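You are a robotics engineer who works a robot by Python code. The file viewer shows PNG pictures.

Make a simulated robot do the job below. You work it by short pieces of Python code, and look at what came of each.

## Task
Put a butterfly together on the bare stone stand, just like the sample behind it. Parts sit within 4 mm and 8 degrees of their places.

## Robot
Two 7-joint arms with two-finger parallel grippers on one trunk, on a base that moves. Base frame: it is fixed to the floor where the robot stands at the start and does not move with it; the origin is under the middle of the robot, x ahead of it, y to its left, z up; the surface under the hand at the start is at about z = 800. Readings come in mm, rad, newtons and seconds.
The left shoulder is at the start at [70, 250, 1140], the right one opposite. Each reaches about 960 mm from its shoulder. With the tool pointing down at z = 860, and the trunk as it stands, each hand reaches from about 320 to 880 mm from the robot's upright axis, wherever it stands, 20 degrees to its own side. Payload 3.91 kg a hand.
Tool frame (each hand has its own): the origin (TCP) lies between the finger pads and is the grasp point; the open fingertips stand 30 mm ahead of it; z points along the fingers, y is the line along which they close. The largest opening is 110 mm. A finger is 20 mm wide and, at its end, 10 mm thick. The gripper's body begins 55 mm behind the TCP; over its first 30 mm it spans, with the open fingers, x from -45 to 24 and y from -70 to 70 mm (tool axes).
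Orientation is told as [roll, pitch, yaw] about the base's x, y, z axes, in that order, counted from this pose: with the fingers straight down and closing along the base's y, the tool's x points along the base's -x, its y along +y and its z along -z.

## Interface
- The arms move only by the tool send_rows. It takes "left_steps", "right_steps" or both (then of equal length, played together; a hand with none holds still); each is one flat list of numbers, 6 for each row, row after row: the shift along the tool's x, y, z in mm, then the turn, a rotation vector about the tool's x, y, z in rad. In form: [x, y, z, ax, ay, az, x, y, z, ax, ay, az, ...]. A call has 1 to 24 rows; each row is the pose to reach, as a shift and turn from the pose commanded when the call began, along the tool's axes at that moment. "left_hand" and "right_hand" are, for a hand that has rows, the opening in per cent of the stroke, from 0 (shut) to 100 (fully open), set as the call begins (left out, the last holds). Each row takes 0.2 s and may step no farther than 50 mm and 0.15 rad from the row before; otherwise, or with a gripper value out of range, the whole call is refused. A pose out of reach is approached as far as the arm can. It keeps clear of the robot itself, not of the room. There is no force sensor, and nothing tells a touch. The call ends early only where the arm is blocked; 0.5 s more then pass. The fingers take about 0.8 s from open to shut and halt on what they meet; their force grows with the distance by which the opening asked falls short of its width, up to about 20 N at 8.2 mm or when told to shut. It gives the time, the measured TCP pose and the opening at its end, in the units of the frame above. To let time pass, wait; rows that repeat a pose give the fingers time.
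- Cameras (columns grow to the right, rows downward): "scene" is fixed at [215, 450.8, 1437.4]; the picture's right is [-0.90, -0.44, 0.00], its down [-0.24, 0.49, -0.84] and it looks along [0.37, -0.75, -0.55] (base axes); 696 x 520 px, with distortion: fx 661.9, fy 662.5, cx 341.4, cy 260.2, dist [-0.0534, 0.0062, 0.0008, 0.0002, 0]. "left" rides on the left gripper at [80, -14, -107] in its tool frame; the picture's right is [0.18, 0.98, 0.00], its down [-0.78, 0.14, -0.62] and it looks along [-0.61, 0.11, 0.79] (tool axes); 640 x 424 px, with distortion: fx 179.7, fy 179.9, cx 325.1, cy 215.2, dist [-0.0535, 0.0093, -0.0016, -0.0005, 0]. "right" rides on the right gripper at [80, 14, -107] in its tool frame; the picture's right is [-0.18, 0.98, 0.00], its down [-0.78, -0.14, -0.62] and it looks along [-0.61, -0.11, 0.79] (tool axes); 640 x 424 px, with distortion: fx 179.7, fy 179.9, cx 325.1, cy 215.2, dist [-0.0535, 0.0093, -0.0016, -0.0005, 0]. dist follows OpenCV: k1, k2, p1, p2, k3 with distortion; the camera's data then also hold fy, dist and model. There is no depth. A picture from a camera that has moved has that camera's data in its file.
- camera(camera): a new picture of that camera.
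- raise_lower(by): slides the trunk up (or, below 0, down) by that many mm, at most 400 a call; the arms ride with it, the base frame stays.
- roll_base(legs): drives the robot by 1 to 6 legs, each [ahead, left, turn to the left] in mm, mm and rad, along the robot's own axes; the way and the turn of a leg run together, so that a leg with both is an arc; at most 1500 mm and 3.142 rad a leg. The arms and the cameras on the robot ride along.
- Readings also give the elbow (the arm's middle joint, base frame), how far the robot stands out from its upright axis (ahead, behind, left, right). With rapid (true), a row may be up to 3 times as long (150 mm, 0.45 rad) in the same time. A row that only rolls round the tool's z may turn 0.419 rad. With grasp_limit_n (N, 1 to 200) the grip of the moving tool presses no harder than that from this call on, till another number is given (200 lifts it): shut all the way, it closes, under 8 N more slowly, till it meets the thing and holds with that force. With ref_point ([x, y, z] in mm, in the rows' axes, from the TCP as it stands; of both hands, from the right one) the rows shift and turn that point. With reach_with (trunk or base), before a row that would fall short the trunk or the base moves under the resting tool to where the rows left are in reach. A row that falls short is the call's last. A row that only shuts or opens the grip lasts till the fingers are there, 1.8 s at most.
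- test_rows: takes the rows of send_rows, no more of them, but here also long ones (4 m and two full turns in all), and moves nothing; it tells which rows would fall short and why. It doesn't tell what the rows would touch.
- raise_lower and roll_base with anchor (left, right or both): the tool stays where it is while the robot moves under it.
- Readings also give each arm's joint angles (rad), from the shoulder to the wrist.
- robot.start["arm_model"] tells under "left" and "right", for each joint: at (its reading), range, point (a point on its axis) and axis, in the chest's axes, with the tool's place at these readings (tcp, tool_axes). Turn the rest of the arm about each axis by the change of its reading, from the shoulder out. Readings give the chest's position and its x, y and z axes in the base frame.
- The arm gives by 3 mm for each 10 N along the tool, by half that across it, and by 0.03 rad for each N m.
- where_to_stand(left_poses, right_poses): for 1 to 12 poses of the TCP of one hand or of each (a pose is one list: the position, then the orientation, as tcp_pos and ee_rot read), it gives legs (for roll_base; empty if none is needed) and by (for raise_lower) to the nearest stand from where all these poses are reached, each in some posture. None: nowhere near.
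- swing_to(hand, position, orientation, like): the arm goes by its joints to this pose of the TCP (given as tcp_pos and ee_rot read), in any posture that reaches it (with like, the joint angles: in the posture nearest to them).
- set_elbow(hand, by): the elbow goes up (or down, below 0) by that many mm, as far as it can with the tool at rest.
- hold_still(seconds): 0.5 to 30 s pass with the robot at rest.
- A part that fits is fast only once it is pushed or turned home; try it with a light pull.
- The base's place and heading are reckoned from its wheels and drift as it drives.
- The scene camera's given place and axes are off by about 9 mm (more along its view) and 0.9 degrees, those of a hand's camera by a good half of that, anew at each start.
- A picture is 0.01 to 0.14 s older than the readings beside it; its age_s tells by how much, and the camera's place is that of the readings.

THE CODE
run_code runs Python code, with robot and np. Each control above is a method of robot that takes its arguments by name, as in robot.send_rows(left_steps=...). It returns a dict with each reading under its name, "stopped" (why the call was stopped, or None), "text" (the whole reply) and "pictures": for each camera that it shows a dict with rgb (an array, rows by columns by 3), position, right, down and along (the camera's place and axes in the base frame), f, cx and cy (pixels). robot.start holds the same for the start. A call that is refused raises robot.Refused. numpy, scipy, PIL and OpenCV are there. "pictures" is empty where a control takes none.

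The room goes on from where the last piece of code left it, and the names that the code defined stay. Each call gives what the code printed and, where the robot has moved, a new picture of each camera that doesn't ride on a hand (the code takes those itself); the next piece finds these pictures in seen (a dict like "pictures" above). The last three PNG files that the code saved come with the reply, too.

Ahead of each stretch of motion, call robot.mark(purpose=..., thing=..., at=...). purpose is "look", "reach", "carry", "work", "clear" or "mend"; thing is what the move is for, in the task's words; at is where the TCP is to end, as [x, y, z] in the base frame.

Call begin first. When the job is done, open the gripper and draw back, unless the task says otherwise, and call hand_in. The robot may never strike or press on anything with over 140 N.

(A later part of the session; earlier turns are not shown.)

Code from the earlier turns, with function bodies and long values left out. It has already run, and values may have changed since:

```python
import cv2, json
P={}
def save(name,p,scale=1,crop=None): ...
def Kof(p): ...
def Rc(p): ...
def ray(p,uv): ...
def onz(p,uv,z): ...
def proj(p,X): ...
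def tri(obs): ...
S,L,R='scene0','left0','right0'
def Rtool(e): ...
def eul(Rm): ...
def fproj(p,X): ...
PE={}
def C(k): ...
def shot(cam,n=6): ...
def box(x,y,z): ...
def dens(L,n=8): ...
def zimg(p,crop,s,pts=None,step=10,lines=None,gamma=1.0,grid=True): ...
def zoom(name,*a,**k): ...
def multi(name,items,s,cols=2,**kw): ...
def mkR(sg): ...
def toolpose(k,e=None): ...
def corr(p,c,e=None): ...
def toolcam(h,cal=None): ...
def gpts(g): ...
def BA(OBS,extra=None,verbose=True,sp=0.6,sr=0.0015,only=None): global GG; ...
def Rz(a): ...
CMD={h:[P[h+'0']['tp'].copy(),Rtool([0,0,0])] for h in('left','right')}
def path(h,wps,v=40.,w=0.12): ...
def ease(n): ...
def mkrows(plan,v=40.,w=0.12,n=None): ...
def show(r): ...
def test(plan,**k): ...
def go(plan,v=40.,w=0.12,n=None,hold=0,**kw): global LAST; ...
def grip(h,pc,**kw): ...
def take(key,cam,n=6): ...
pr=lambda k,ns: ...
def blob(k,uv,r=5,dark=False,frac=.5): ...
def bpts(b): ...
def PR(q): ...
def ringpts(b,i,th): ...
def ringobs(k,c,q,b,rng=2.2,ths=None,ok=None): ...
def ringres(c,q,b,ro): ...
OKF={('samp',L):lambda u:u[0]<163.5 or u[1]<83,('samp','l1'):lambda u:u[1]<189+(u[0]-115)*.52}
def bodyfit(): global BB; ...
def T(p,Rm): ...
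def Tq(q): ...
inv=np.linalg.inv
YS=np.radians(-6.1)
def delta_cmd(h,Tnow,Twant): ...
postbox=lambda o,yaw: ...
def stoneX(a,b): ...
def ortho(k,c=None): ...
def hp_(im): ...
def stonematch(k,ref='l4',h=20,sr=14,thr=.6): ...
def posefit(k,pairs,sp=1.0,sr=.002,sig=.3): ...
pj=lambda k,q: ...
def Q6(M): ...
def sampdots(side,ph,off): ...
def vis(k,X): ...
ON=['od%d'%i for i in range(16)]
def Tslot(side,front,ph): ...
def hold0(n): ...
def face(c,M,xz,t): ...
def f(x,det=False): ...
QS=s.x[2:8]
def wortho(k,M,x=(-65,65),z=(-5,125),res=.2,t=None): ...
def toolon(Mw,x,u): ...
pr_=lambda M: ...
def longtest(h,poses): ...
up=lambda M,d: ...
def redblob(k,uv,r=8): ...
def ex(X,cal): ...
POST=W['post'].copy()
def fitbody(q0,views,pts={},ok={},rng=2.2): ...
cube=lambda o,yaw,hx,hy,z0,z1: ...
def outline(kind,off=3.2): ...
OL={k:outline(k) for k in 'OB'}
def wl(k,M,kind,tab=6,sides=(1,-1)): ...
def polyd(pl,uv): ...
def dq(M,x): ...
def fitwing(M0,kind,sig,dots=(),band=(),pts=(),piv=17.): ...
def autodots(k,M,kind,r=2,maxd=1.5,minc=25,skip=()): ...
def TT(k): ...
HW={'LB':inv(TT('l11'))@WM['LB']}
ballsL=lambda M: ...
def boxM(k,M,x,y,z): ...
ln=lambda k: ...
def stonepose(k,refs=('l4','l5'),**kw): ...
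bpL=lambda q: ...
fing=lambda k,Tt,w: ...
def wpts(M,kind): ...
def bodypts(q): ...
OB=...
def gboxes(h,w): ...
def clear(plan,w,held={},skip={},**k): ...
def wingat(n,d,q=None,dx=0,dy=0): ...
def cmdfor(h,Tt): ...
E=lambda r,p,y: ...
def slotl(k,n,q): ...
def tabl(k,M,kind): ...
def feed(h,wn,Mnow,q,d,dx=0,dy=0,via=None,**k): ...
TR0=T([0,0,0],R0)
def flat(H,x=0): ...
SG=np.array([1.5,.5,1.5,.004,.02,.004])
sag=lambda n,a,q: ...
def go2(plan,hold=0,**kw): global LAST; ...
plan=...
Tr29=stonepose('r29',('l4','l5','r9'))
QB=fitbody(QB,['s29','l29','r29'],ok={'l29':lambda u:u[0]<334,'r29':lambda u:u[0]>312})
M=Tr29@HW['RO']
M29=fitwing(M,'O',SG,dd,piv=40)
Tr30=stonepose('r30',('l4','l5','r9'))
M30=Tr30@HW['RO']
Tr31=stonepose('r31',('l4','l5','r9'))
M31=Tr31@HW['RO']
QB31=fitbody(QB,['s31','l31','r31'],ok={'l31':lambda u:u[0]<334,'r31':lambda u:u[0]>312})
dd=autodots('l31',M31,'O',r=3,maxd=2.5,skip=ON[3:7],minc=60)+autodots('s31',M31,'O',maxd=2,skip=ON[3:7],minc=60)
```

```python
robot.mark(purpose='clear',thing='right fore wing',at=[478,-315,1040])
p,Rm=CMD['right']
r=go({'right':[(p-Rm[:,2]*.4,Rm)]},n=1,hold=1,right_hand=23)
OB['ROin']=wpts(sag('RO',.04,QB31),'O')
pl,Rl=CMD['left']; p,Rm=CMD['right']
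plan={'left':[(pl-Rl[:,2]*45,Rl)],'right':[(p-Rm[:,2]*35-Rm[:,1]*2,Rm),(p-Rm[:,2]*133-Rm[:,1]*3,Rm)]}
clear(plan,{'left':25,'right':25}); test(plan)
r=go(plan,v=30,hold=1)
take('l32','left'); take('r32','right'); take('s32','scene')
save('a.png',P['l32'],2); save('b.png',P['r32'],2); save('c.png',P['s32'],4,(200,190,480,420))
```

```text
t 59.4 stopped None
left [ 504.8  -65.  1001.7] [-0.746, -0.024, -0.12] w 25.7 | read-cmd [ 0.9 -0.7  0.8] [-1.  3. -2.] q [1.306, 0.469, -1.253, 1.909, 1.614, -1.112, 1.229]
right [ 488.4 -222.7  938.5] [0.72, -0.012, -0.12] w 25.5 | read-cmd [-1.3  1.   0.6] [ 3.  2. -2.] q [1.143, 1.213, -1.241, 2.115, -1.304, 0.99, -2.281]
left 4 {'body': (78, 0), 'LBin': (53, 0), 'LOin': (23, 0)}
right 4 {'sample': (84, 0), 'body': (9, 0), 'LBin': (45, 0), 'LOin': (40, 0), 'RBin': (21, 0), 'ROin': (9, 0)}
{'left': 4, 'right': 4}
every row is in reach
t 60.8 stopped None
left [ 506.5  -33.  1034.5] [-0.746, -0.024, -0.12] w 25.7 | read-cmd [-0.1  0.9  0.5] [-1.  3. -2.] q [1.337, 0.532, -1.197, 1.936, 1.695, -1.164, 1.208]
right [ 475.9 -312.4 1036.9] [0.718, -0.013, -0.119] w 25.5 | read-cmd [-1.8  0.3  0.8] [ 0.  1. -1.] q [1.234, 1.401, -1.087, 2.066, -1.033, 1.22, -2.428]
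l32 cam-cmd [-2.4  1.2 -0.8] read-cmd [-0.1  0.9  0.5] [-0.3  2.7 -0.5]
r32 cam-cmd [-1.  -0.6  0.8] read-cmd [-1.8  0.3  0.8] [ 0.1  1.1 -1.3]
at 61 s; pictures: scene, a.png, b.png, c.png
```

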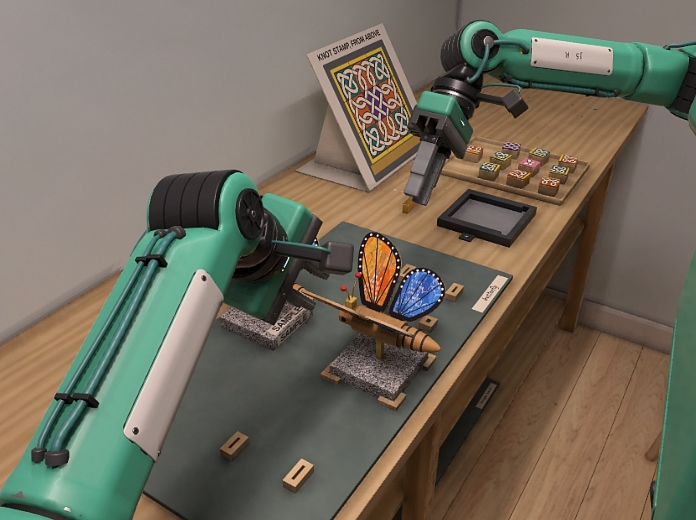

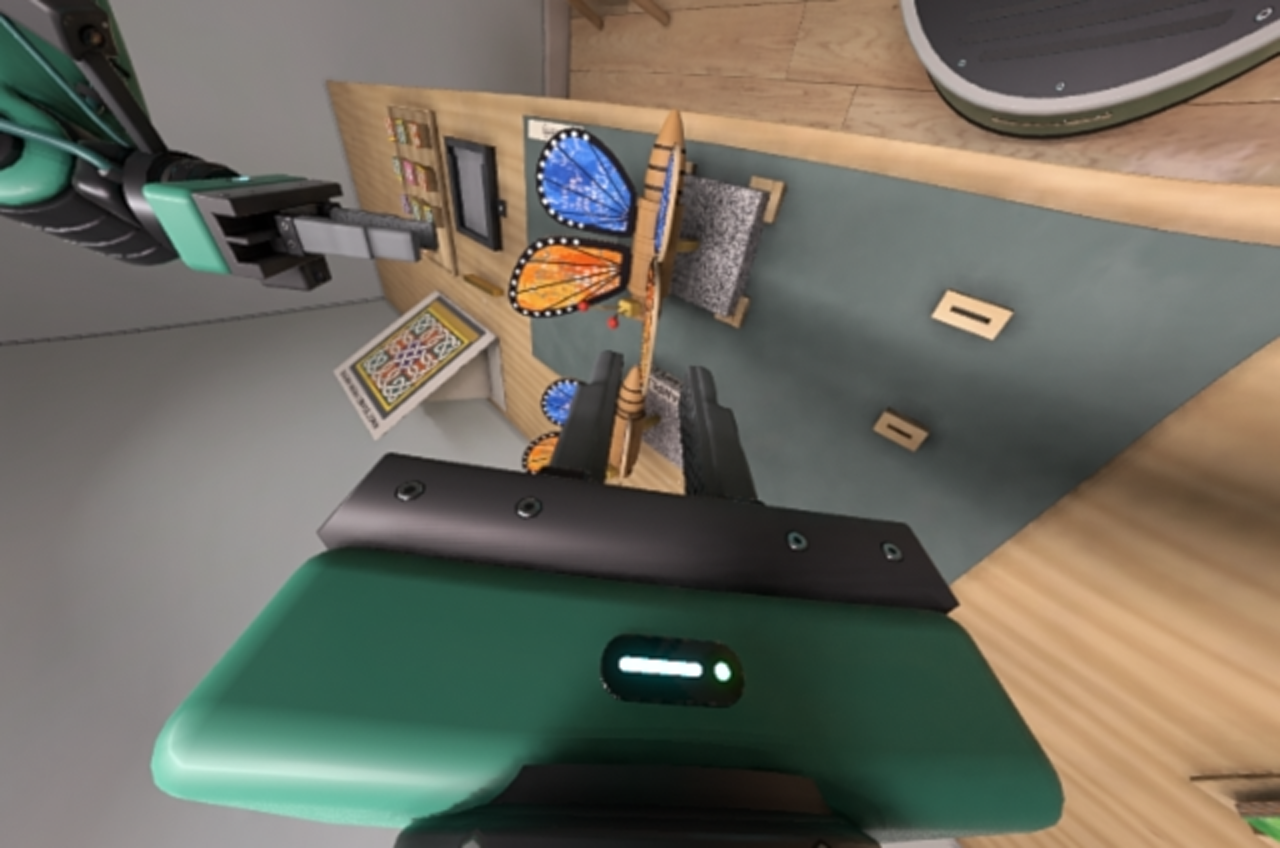

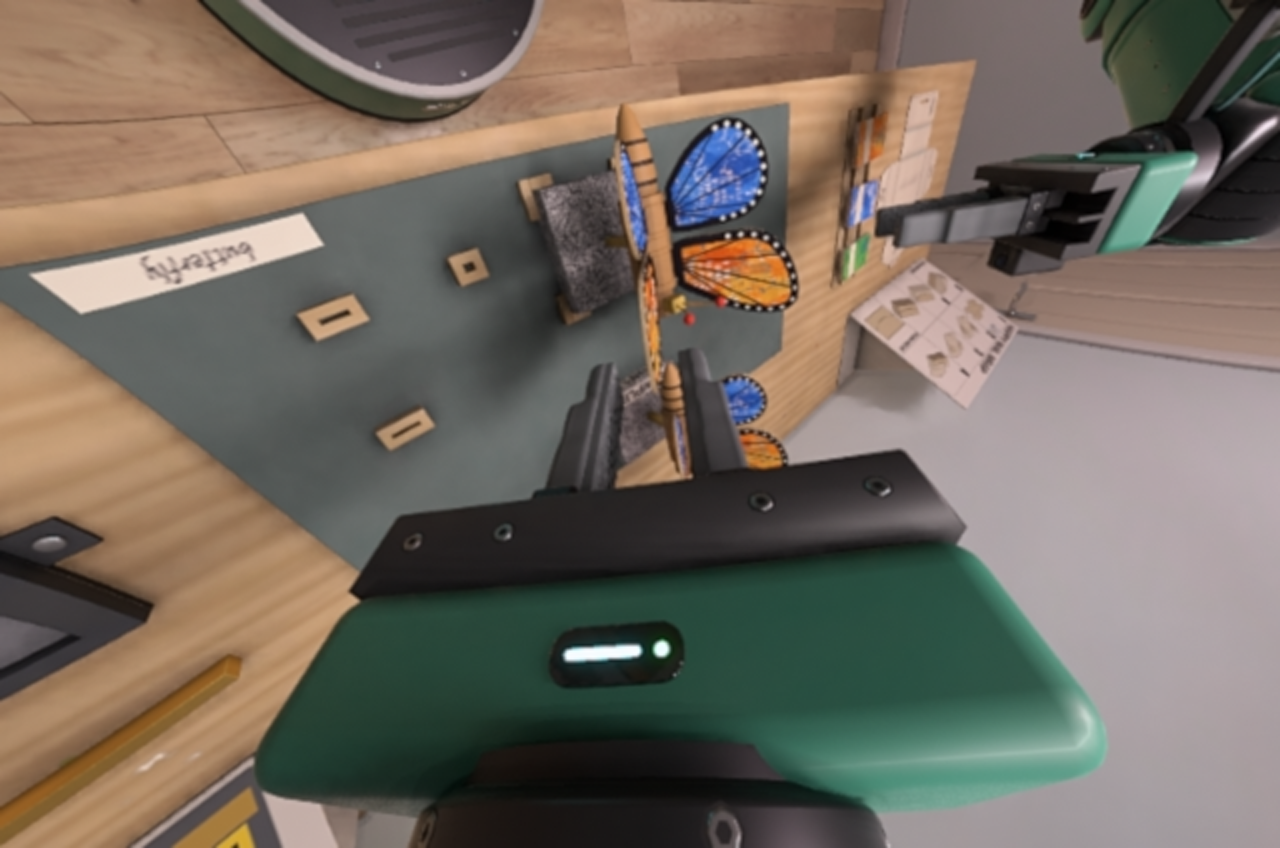

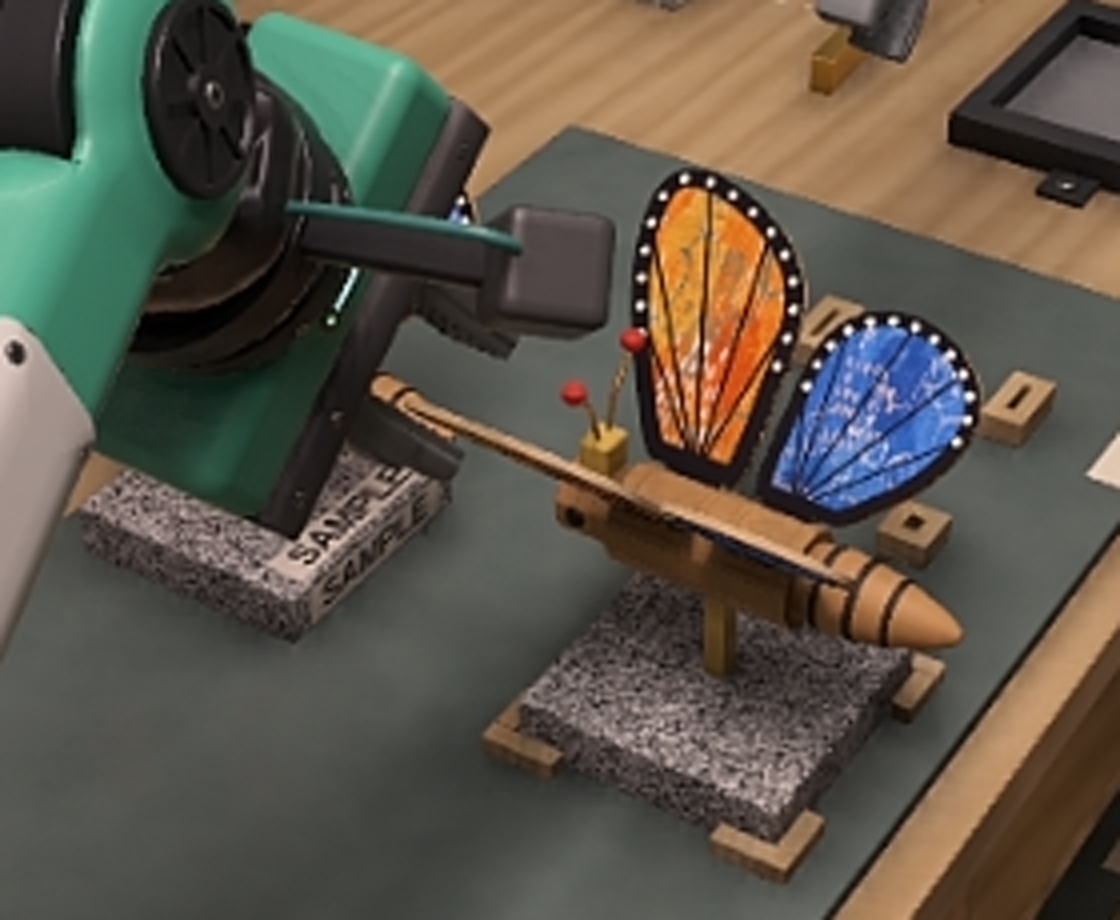

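```python
Tl32=stonepose('l32',('l4','l5','r12')); Tr32=stonepose('r32',('l4','l5','r9'))
QF=fitbody(QB31,['s32','l32','r32'],ok={'l32':lambda u:u[0]<333,'r32':lambda u:u[0]>317})
print('body vs post',QF[:2]-POST[:2],'z',QF[2],'sample z',QS[2],'angles deg',np.degrees(QF[3:]-[0,0,YS]))
SGF=np.array([.6,.3,2,.025,.04,.015]); FM={}
for n,views in(('LB',['r32']),('LO',['r32']),('RB',['l32','s32']),('RO',['l32','s32'])):
    M=sag(n,.035,QF)
    for it in range(2):
        dd=sum([autodots(k,M,n[1],r=2,maxd=2.2,minc=60) for k in views],[])
        M=fitwing(M,n[1],SGF,dd,piv=12)
    FM[n]=M; D=inv(wingat(n,0,QF))@M; cen=np.array([12,0,72,1.]) if n[1]=='O' else np.array([-13,0,56,1.])
    print('>>',n,'root off',((D@[0,0,17,1])[:3]-[0,0,17]).round(1),'centre off',(D@cen-cen)[:3].round(1),'angles deg',np.degrees(Q6(D)[3:]).round(1))
Ma=Tq(QF)@T([46,0,55.9],np.eye(3))
for i in(0,1):
    X,e=tri([(C(k),redblob(k,fproj(C(k),ballsL(Ma))[i],5)) for k in('l32','r32','s32')]); print('ball',(X-QF[:3])@PR(QF),e)
print('stand shift',np.median([a[3] for a in stonematch('s32',S,thr=.6)],0))
multi('a.png',[(P['l32'],(250,55,350,200),{'lines':sum([wl('l32',FM[n],n[1],17,(1,)) for n in FM],[])}),(P['r32'],(300,50,405,195),{'lines':sum([wl('r32',FM[n],n[1],17,(-1,)) for n in FM],[])})],8)
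```

```text
l32 n 120 rms 0.06 e [-0.36  0.66  0.43] [-0.1 -0.4 -0.8] tool [ 505.    -32.2  1034.26] [-0.745 -0.025 -0.119] true-cmd [-1.58  1.72  0.26]
r32 n 136 rms 0.06 e [-0.76  0.56  0.09] [-0.3 -0.4  1. ] tool [ 475.51 -312.29 1036.97] [ 0.717 -0.014 -0.119] true-cmd [-2.15  0.38  0.9 ]
body [ 473.217 -173.927  883.911   -0.011   -0.009   -0.114] {'s32': (33, 0.01, 0.12), 'l32': (16, 0.05, 0.09), 'r32': (18, -0.05, 0.06)}
body vs post [ 0.629 -0.146] z 883.9108555097392 sample z 882.4361061703229 angles deg [-0.616 -0.51  -0.436]
dx [-0.035  0.011 -0.847 -0.005 -0.01  -0.   ] sd [0.32  0.298 0.204 0.018 0.005 0.015] | dots 13 0.07 0.28 band [] pts []
dx [-0.034  0.005  0.007 -0.002  0.001  0.   ] sd [0.321 0.297 0.204 0.017 0.005 0.015] | dots 13 0.08 0.41 band [] pts []
>> LB root off [-0.1  0.2 -0.8] centre off [-0.5  1.8 -1. ] angles deg [-2.4 -0.5  0. ]
dx [-0.259  0.008 -1.203 -0.001 -0.    -0.002] sd [0.386 0.297 0.265 0.014 0.005 0.013] | dots 16 0.23 2.08 band [] pts []
dx [-0.105  0.002 -0.016  0.001  0.001 -0.002] sd [0.368 0.297 0.264 0.015 0.005 0.013] | dots 15 0.15 0.75 band [] pts []
>> LO root off [-0.4  0.1 -1.2] centre off [-0.3  2.  -1.3] angles deg [-2.   0.  -0.3]
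dx [ 0.144 -0.047 -1.218  0.031  0.008  0.004] sd [0.273 0.302 0.14  0.01  0.004 0.012] | dots 26 0.11 0.41 band [] pts []
dx [ 0.023 -0.012  0.008  0.004  0.001  0.002] sd [0.27  0.294 0.141 0.009 0.004 0.011] | dots 26 0.11 0.69 band [] pts []
>> RB root off [ 0.2 -0.4 -1.2] centre off [ 0.5 -3.2 -1.2] angles deg [4.  0.5 0.4]
dx [-0.045 -0.047 -1.59   0.033  0.009 -0.006] sd [0.316 0.3   0.201 0.01  0.004 0.01 ] | dots 31 0.17 2.18 band [] pts []
dx [-0.036 -0.01   0.064  0.003  0.002 -0.002] sd [0.311 0.294 0.192 0.009 0.003 0.009] | dots 31 0.11 0.81 band [] pts []
>> RO root off [-0.  -0.4 -1.5] centre off [ 0.6 -4.4 -1.8] angles deg [ 4.1  0.7 -0.4]
ball [45.339 18.278 53.556] [0.8, 1.7, 0.9]
ball [ 45.923 -18.292  53.152] [0.5, 0.6, 0.1]
stand shift [ 0.009 -0.021  0.   ]
at 61 s; pictures: a.png
```

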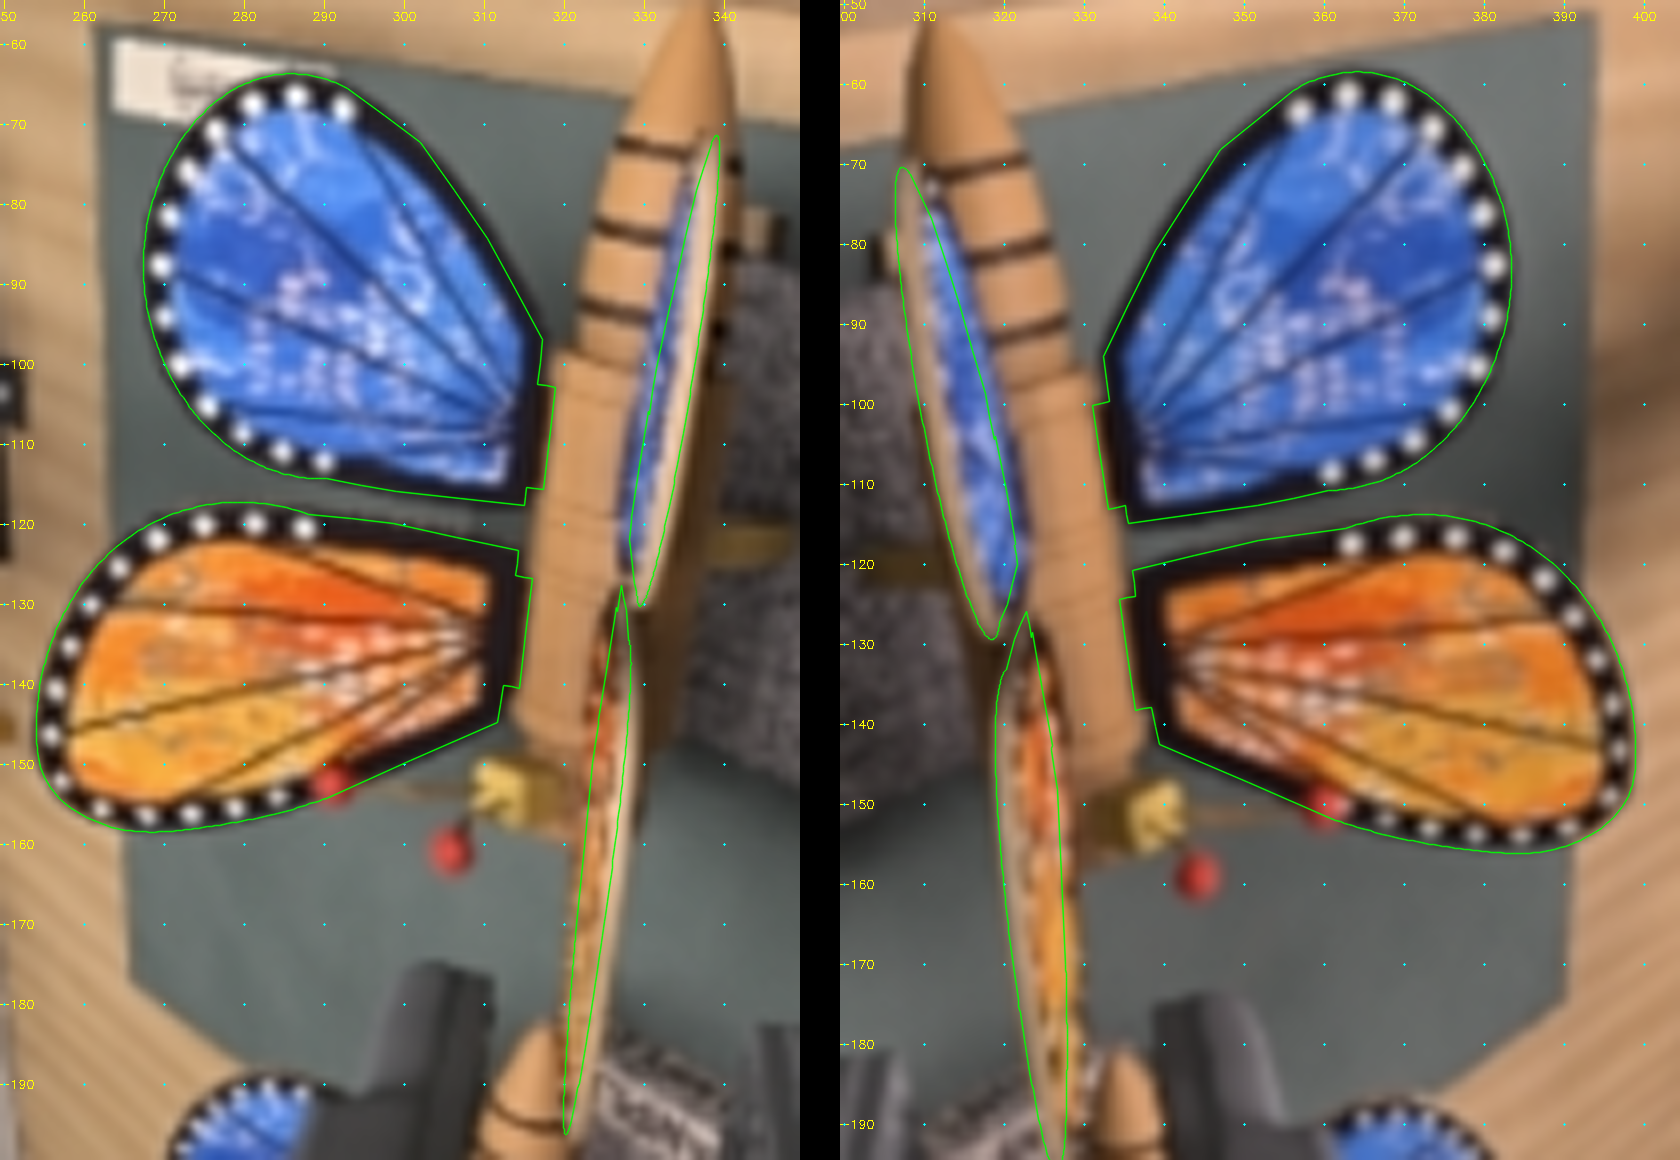

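```python
eye=blob('s32',(343.3,319),4,dark=True); print(eye,blob('s21',(343.3,319),4,dark=True),blob('s9',(343.3,318.3),4,dark=True))
q0=np.array([473,-173.9,882.8,0,-.008,-.112])
QF=fitbody(q0,['s32','l32','r32'],{'s32':{'eL':eye}},ok={'l32':lambda u:u[0]<333,'r32':lambda u:u[0]>317})
QS2=fitbody(QS,[S,L,'r12'],{S:{'eL':blob(S,(231.4,274.3),4,dark=True)}},ok={L:OKF[('samp',L)]})
def bandobs(k,M,kind,lo,hi):
    c=C(k); o=OL[kind][3:83][lo:hi:5]; uv=fproj(c,np.c_[o[:,0],np.zeros(len(o)),o[:,1]]@M[:3,:3].T+M[:3,3]); return uv
multi('a.png',[(P['l32'],(312,65,348,200),{'pts':np.vstack([bandobs('l32',FM[n],n[1],0,80) for n in('LB','LO')])}),(P['r32'],(300,65,336,200),{'pts':np.vstack([bandobs('r32',FM[n],n[1],0,80) for n in('RB','RO')])})],11,gamma=.8)
multi('b.png',[(P['s32'],(290,280,420,345),{'pts':np.vstack([bandobs('s32',FM[n],n[1],0,80) for n in('LB','LO')])})],14,cols=1,gamma=.8)
```

```text
(np.float64(343.4057050709137), np.float64(319.304178650253)) (np.float64(343.18526045699167), np.float64(319.07743760123805)) (np.float64(343.26052628131737), np.float64(318.70823384376575))
body [ 472.999 -173.526  882.626   -0.002    0.014   -0.115] {'s32': (34, 0.02, 0.16), 'l32': (17, 0.04, 0.09), 'r32': (18, -0.06, 0.06), 's32p': (2, -0.11, 0.0)}
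body [ 666.836 -195.644  882.413   -0.002    0.013   -0.115] {'scene0': (35, -0.03, 0.2), 'left0': (25, -0.09, 0.08), 'r12': (30, 0.09, 0.1), 'scene0p': (2, -0.32, 0.18)}
at 61 s; pictures: a.png, b.png
```

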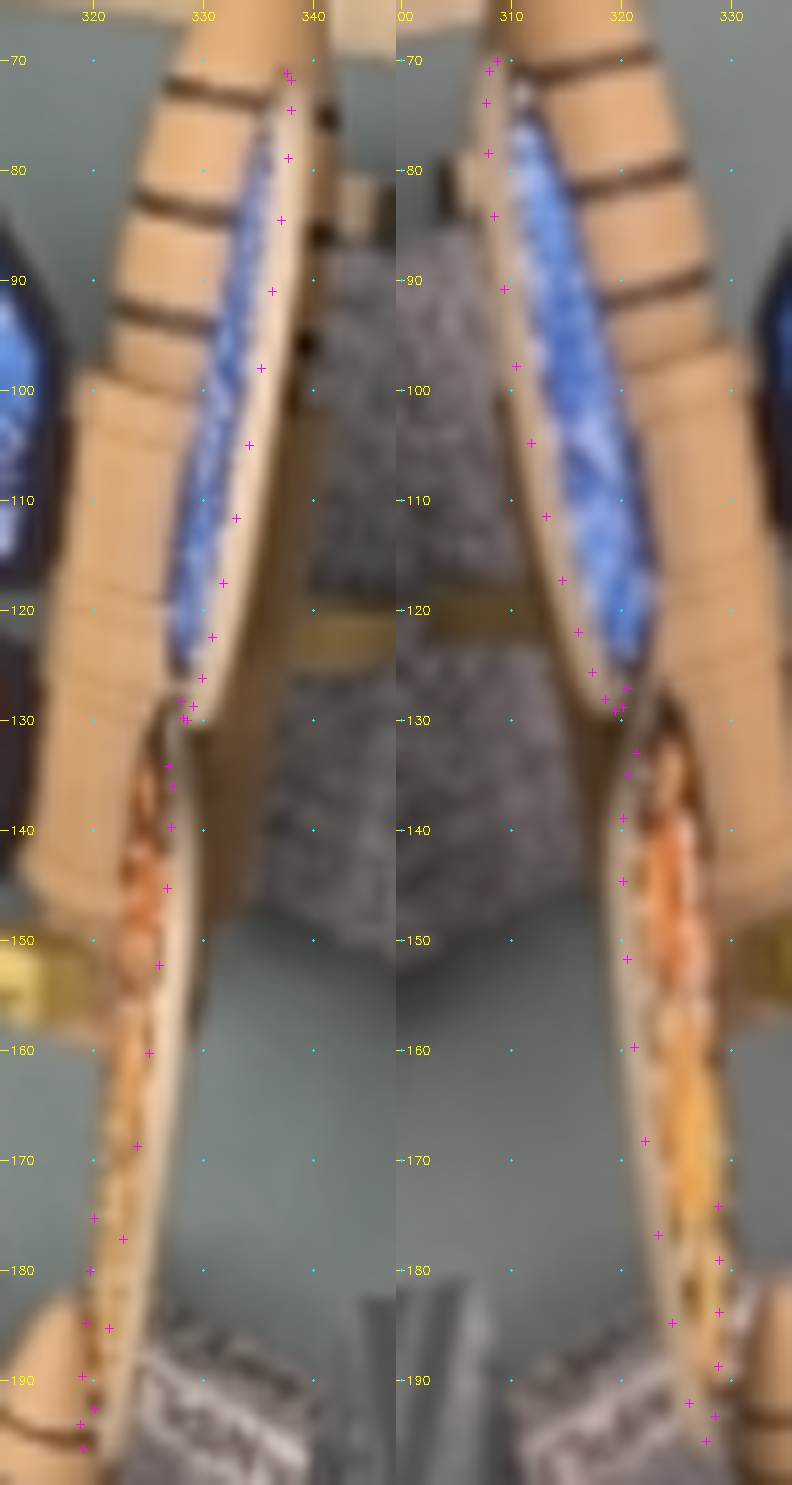

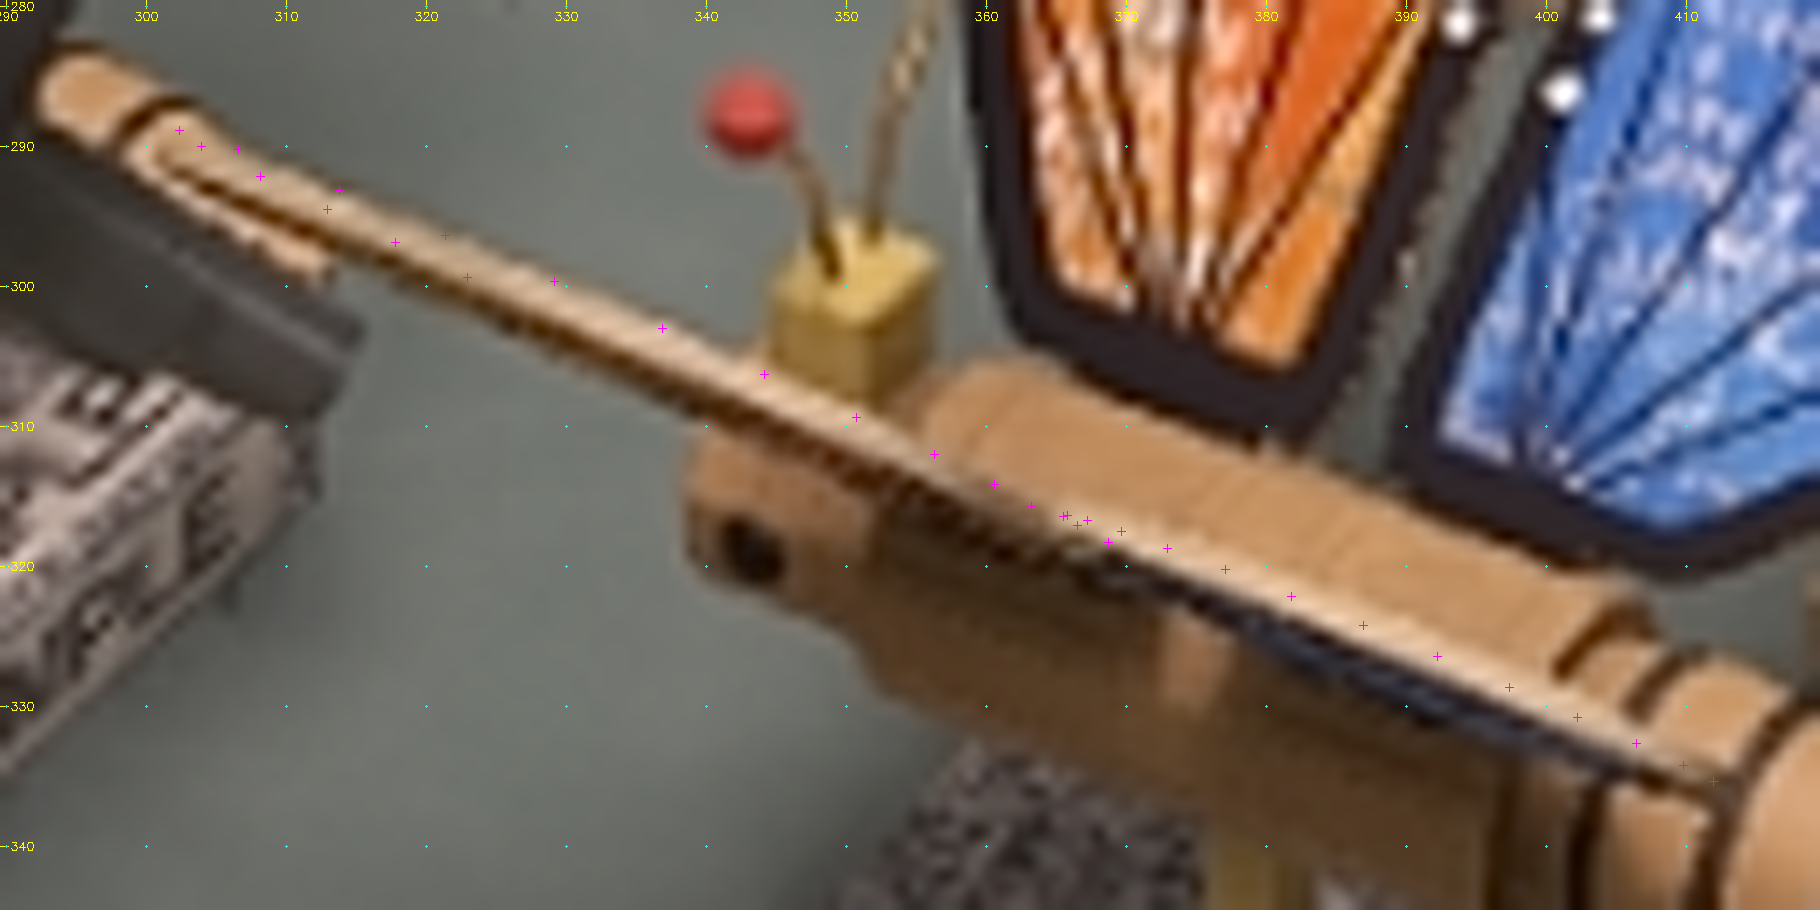

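```python
bands={'LB':[('l32',uv) for uv in[(337.3,84),(335.6,97),(333.2,111),(331.2,122)]]+[('s32',uv) for uv in[(377,320.4),(387,324.4),(397,328.6)]],
'LO':[('l32',uv) for uv in[(327.9,145),(327.4,153),(326.4,161),(325.3,170),(324.2,178),(323,186)]]+[('s32',uv) for uv in[(321,297.3),(329,300.4),(337,303.8),(344,306.9)]]}
QN=np.array([POST[0],POST[1],882.6,0,0,YS])
for n,views in(('LB',['r32']),('LO',['r32']),('RB',['l32','s32']),('RO',['l32','s32'])):
    dd=sum([autodots(k,FM[n],n[1],r=2,maxd=1.0,minc=60) for k in views],[])
    M=fitwing(sag(n,.05,QN),n[1],np.array([1,.5,2,.04,.04,.03]),dd,bands.get(n,()),piv=12)
    D=inv(wingat(n,0,QN))@M; cen=np.array([12,0,72,1.]) if n[1]=='O' else np.array([-13,0,56,1.])
    print('>>',n,'root off',((D@[0,0,17,1])[:3]-[0,0,17]).round(1),'centre off',(D@cen-cen)[:3].round(1),'angles deg',np.degrees(Q6(D)[3:]).round(1))
for i in(0,1):
    ks=('l32','s32') if i==0 else ('r32','s32'); X,e=tri([(C(k),redblob(k,fproj(C(k),ballsL(Tq(QF)@T([46,0,55.5],np.eye(3))))[i],5)) for k in ('l32','r32','s32') if not(i==0 and k=='r32') and not(i==1 and k=='l32')]); print('ball',(X-QN[:3])@PR(QN),e)
print('sample moved?',np.abs(P['s32']['rgb'][325:350,240:300].astype(int)-P[S]['rgb'][325:350,240:300]).mean(), cv2.phaseCorrelate(hp_(P['s32']['rgb'][326:350,250:300].astype(np.float32)),hp_(P[S]['rgb'][326:350,250:300].astype(np.float32))))
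```

```text
dx [ 0.505 -0.002  0.042  0.002 -0.009 -0.008] sd [0.356 0.489 0.172 0.007 0.005 0.011] | dots 13 0.08 0.42 band [ 0.   0.  -0.1  0.   0.   0.   0. ] pts []
>> LB root off [0.5 0.2 0. ] centre off [ 0.1  2.2 -0.1] angles deg [-2.8 -0.6 -0.4]
dx [ 0.502 -0.057 -0.058 -0.     0.002 -0.013] sd [0.415 0.483 0.177 0.006 0.005 0.012] | dots 15 0.15 0.87 band [-0.1 -0.3 -0.2 -0.3 -0.3 -0.4  0.2  0.5  0.5  0.5] pts []
>> LO root off [ 0.5  0.2 -0.1] centre off [ 0.6  2.8 -0.1] angles deg [-2.9  0.1 -0.8]
dx [ 0.692  0.04  -0.418 -0.002 -0.003  0.006] sd [0.298 0.484 0.146 0.011 0.004 0.015] | dots 26 0.11 0.7 band [] pts []
>> RB root off [ 0.7 -0.2 -0.4] centre off [ 0.6 -2.1 -0.5] angles deg [ 2.7 -0.2  0.3]
dx [ 0.539  0.074 -0.275  0.004 -0.001 -0.006] sd [0.354 0.485 0.199 0.011 0.004 0.011] | dots 31 0.12 0.85 band [] pts []
>> RO root off [ 0.5 -0.2 -0.3] centre off [ 0.5 -3.2 -0.4] angles deg [ 3.1 -0.  -0.3]
ball [45.919 19.258 56.24 ] [0.0, 0.0]
ball [ 46.132 -18.189  55.193] [0.3, 0.3]
sample moved? 4.364222222222222 ((-0.004023794133395597, 0.015654050991599888), 0.966438330411911)
at 61 s; pictures: none, as the robot has not moved
```

Request:
hand_in()

```text
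Handed in.
```

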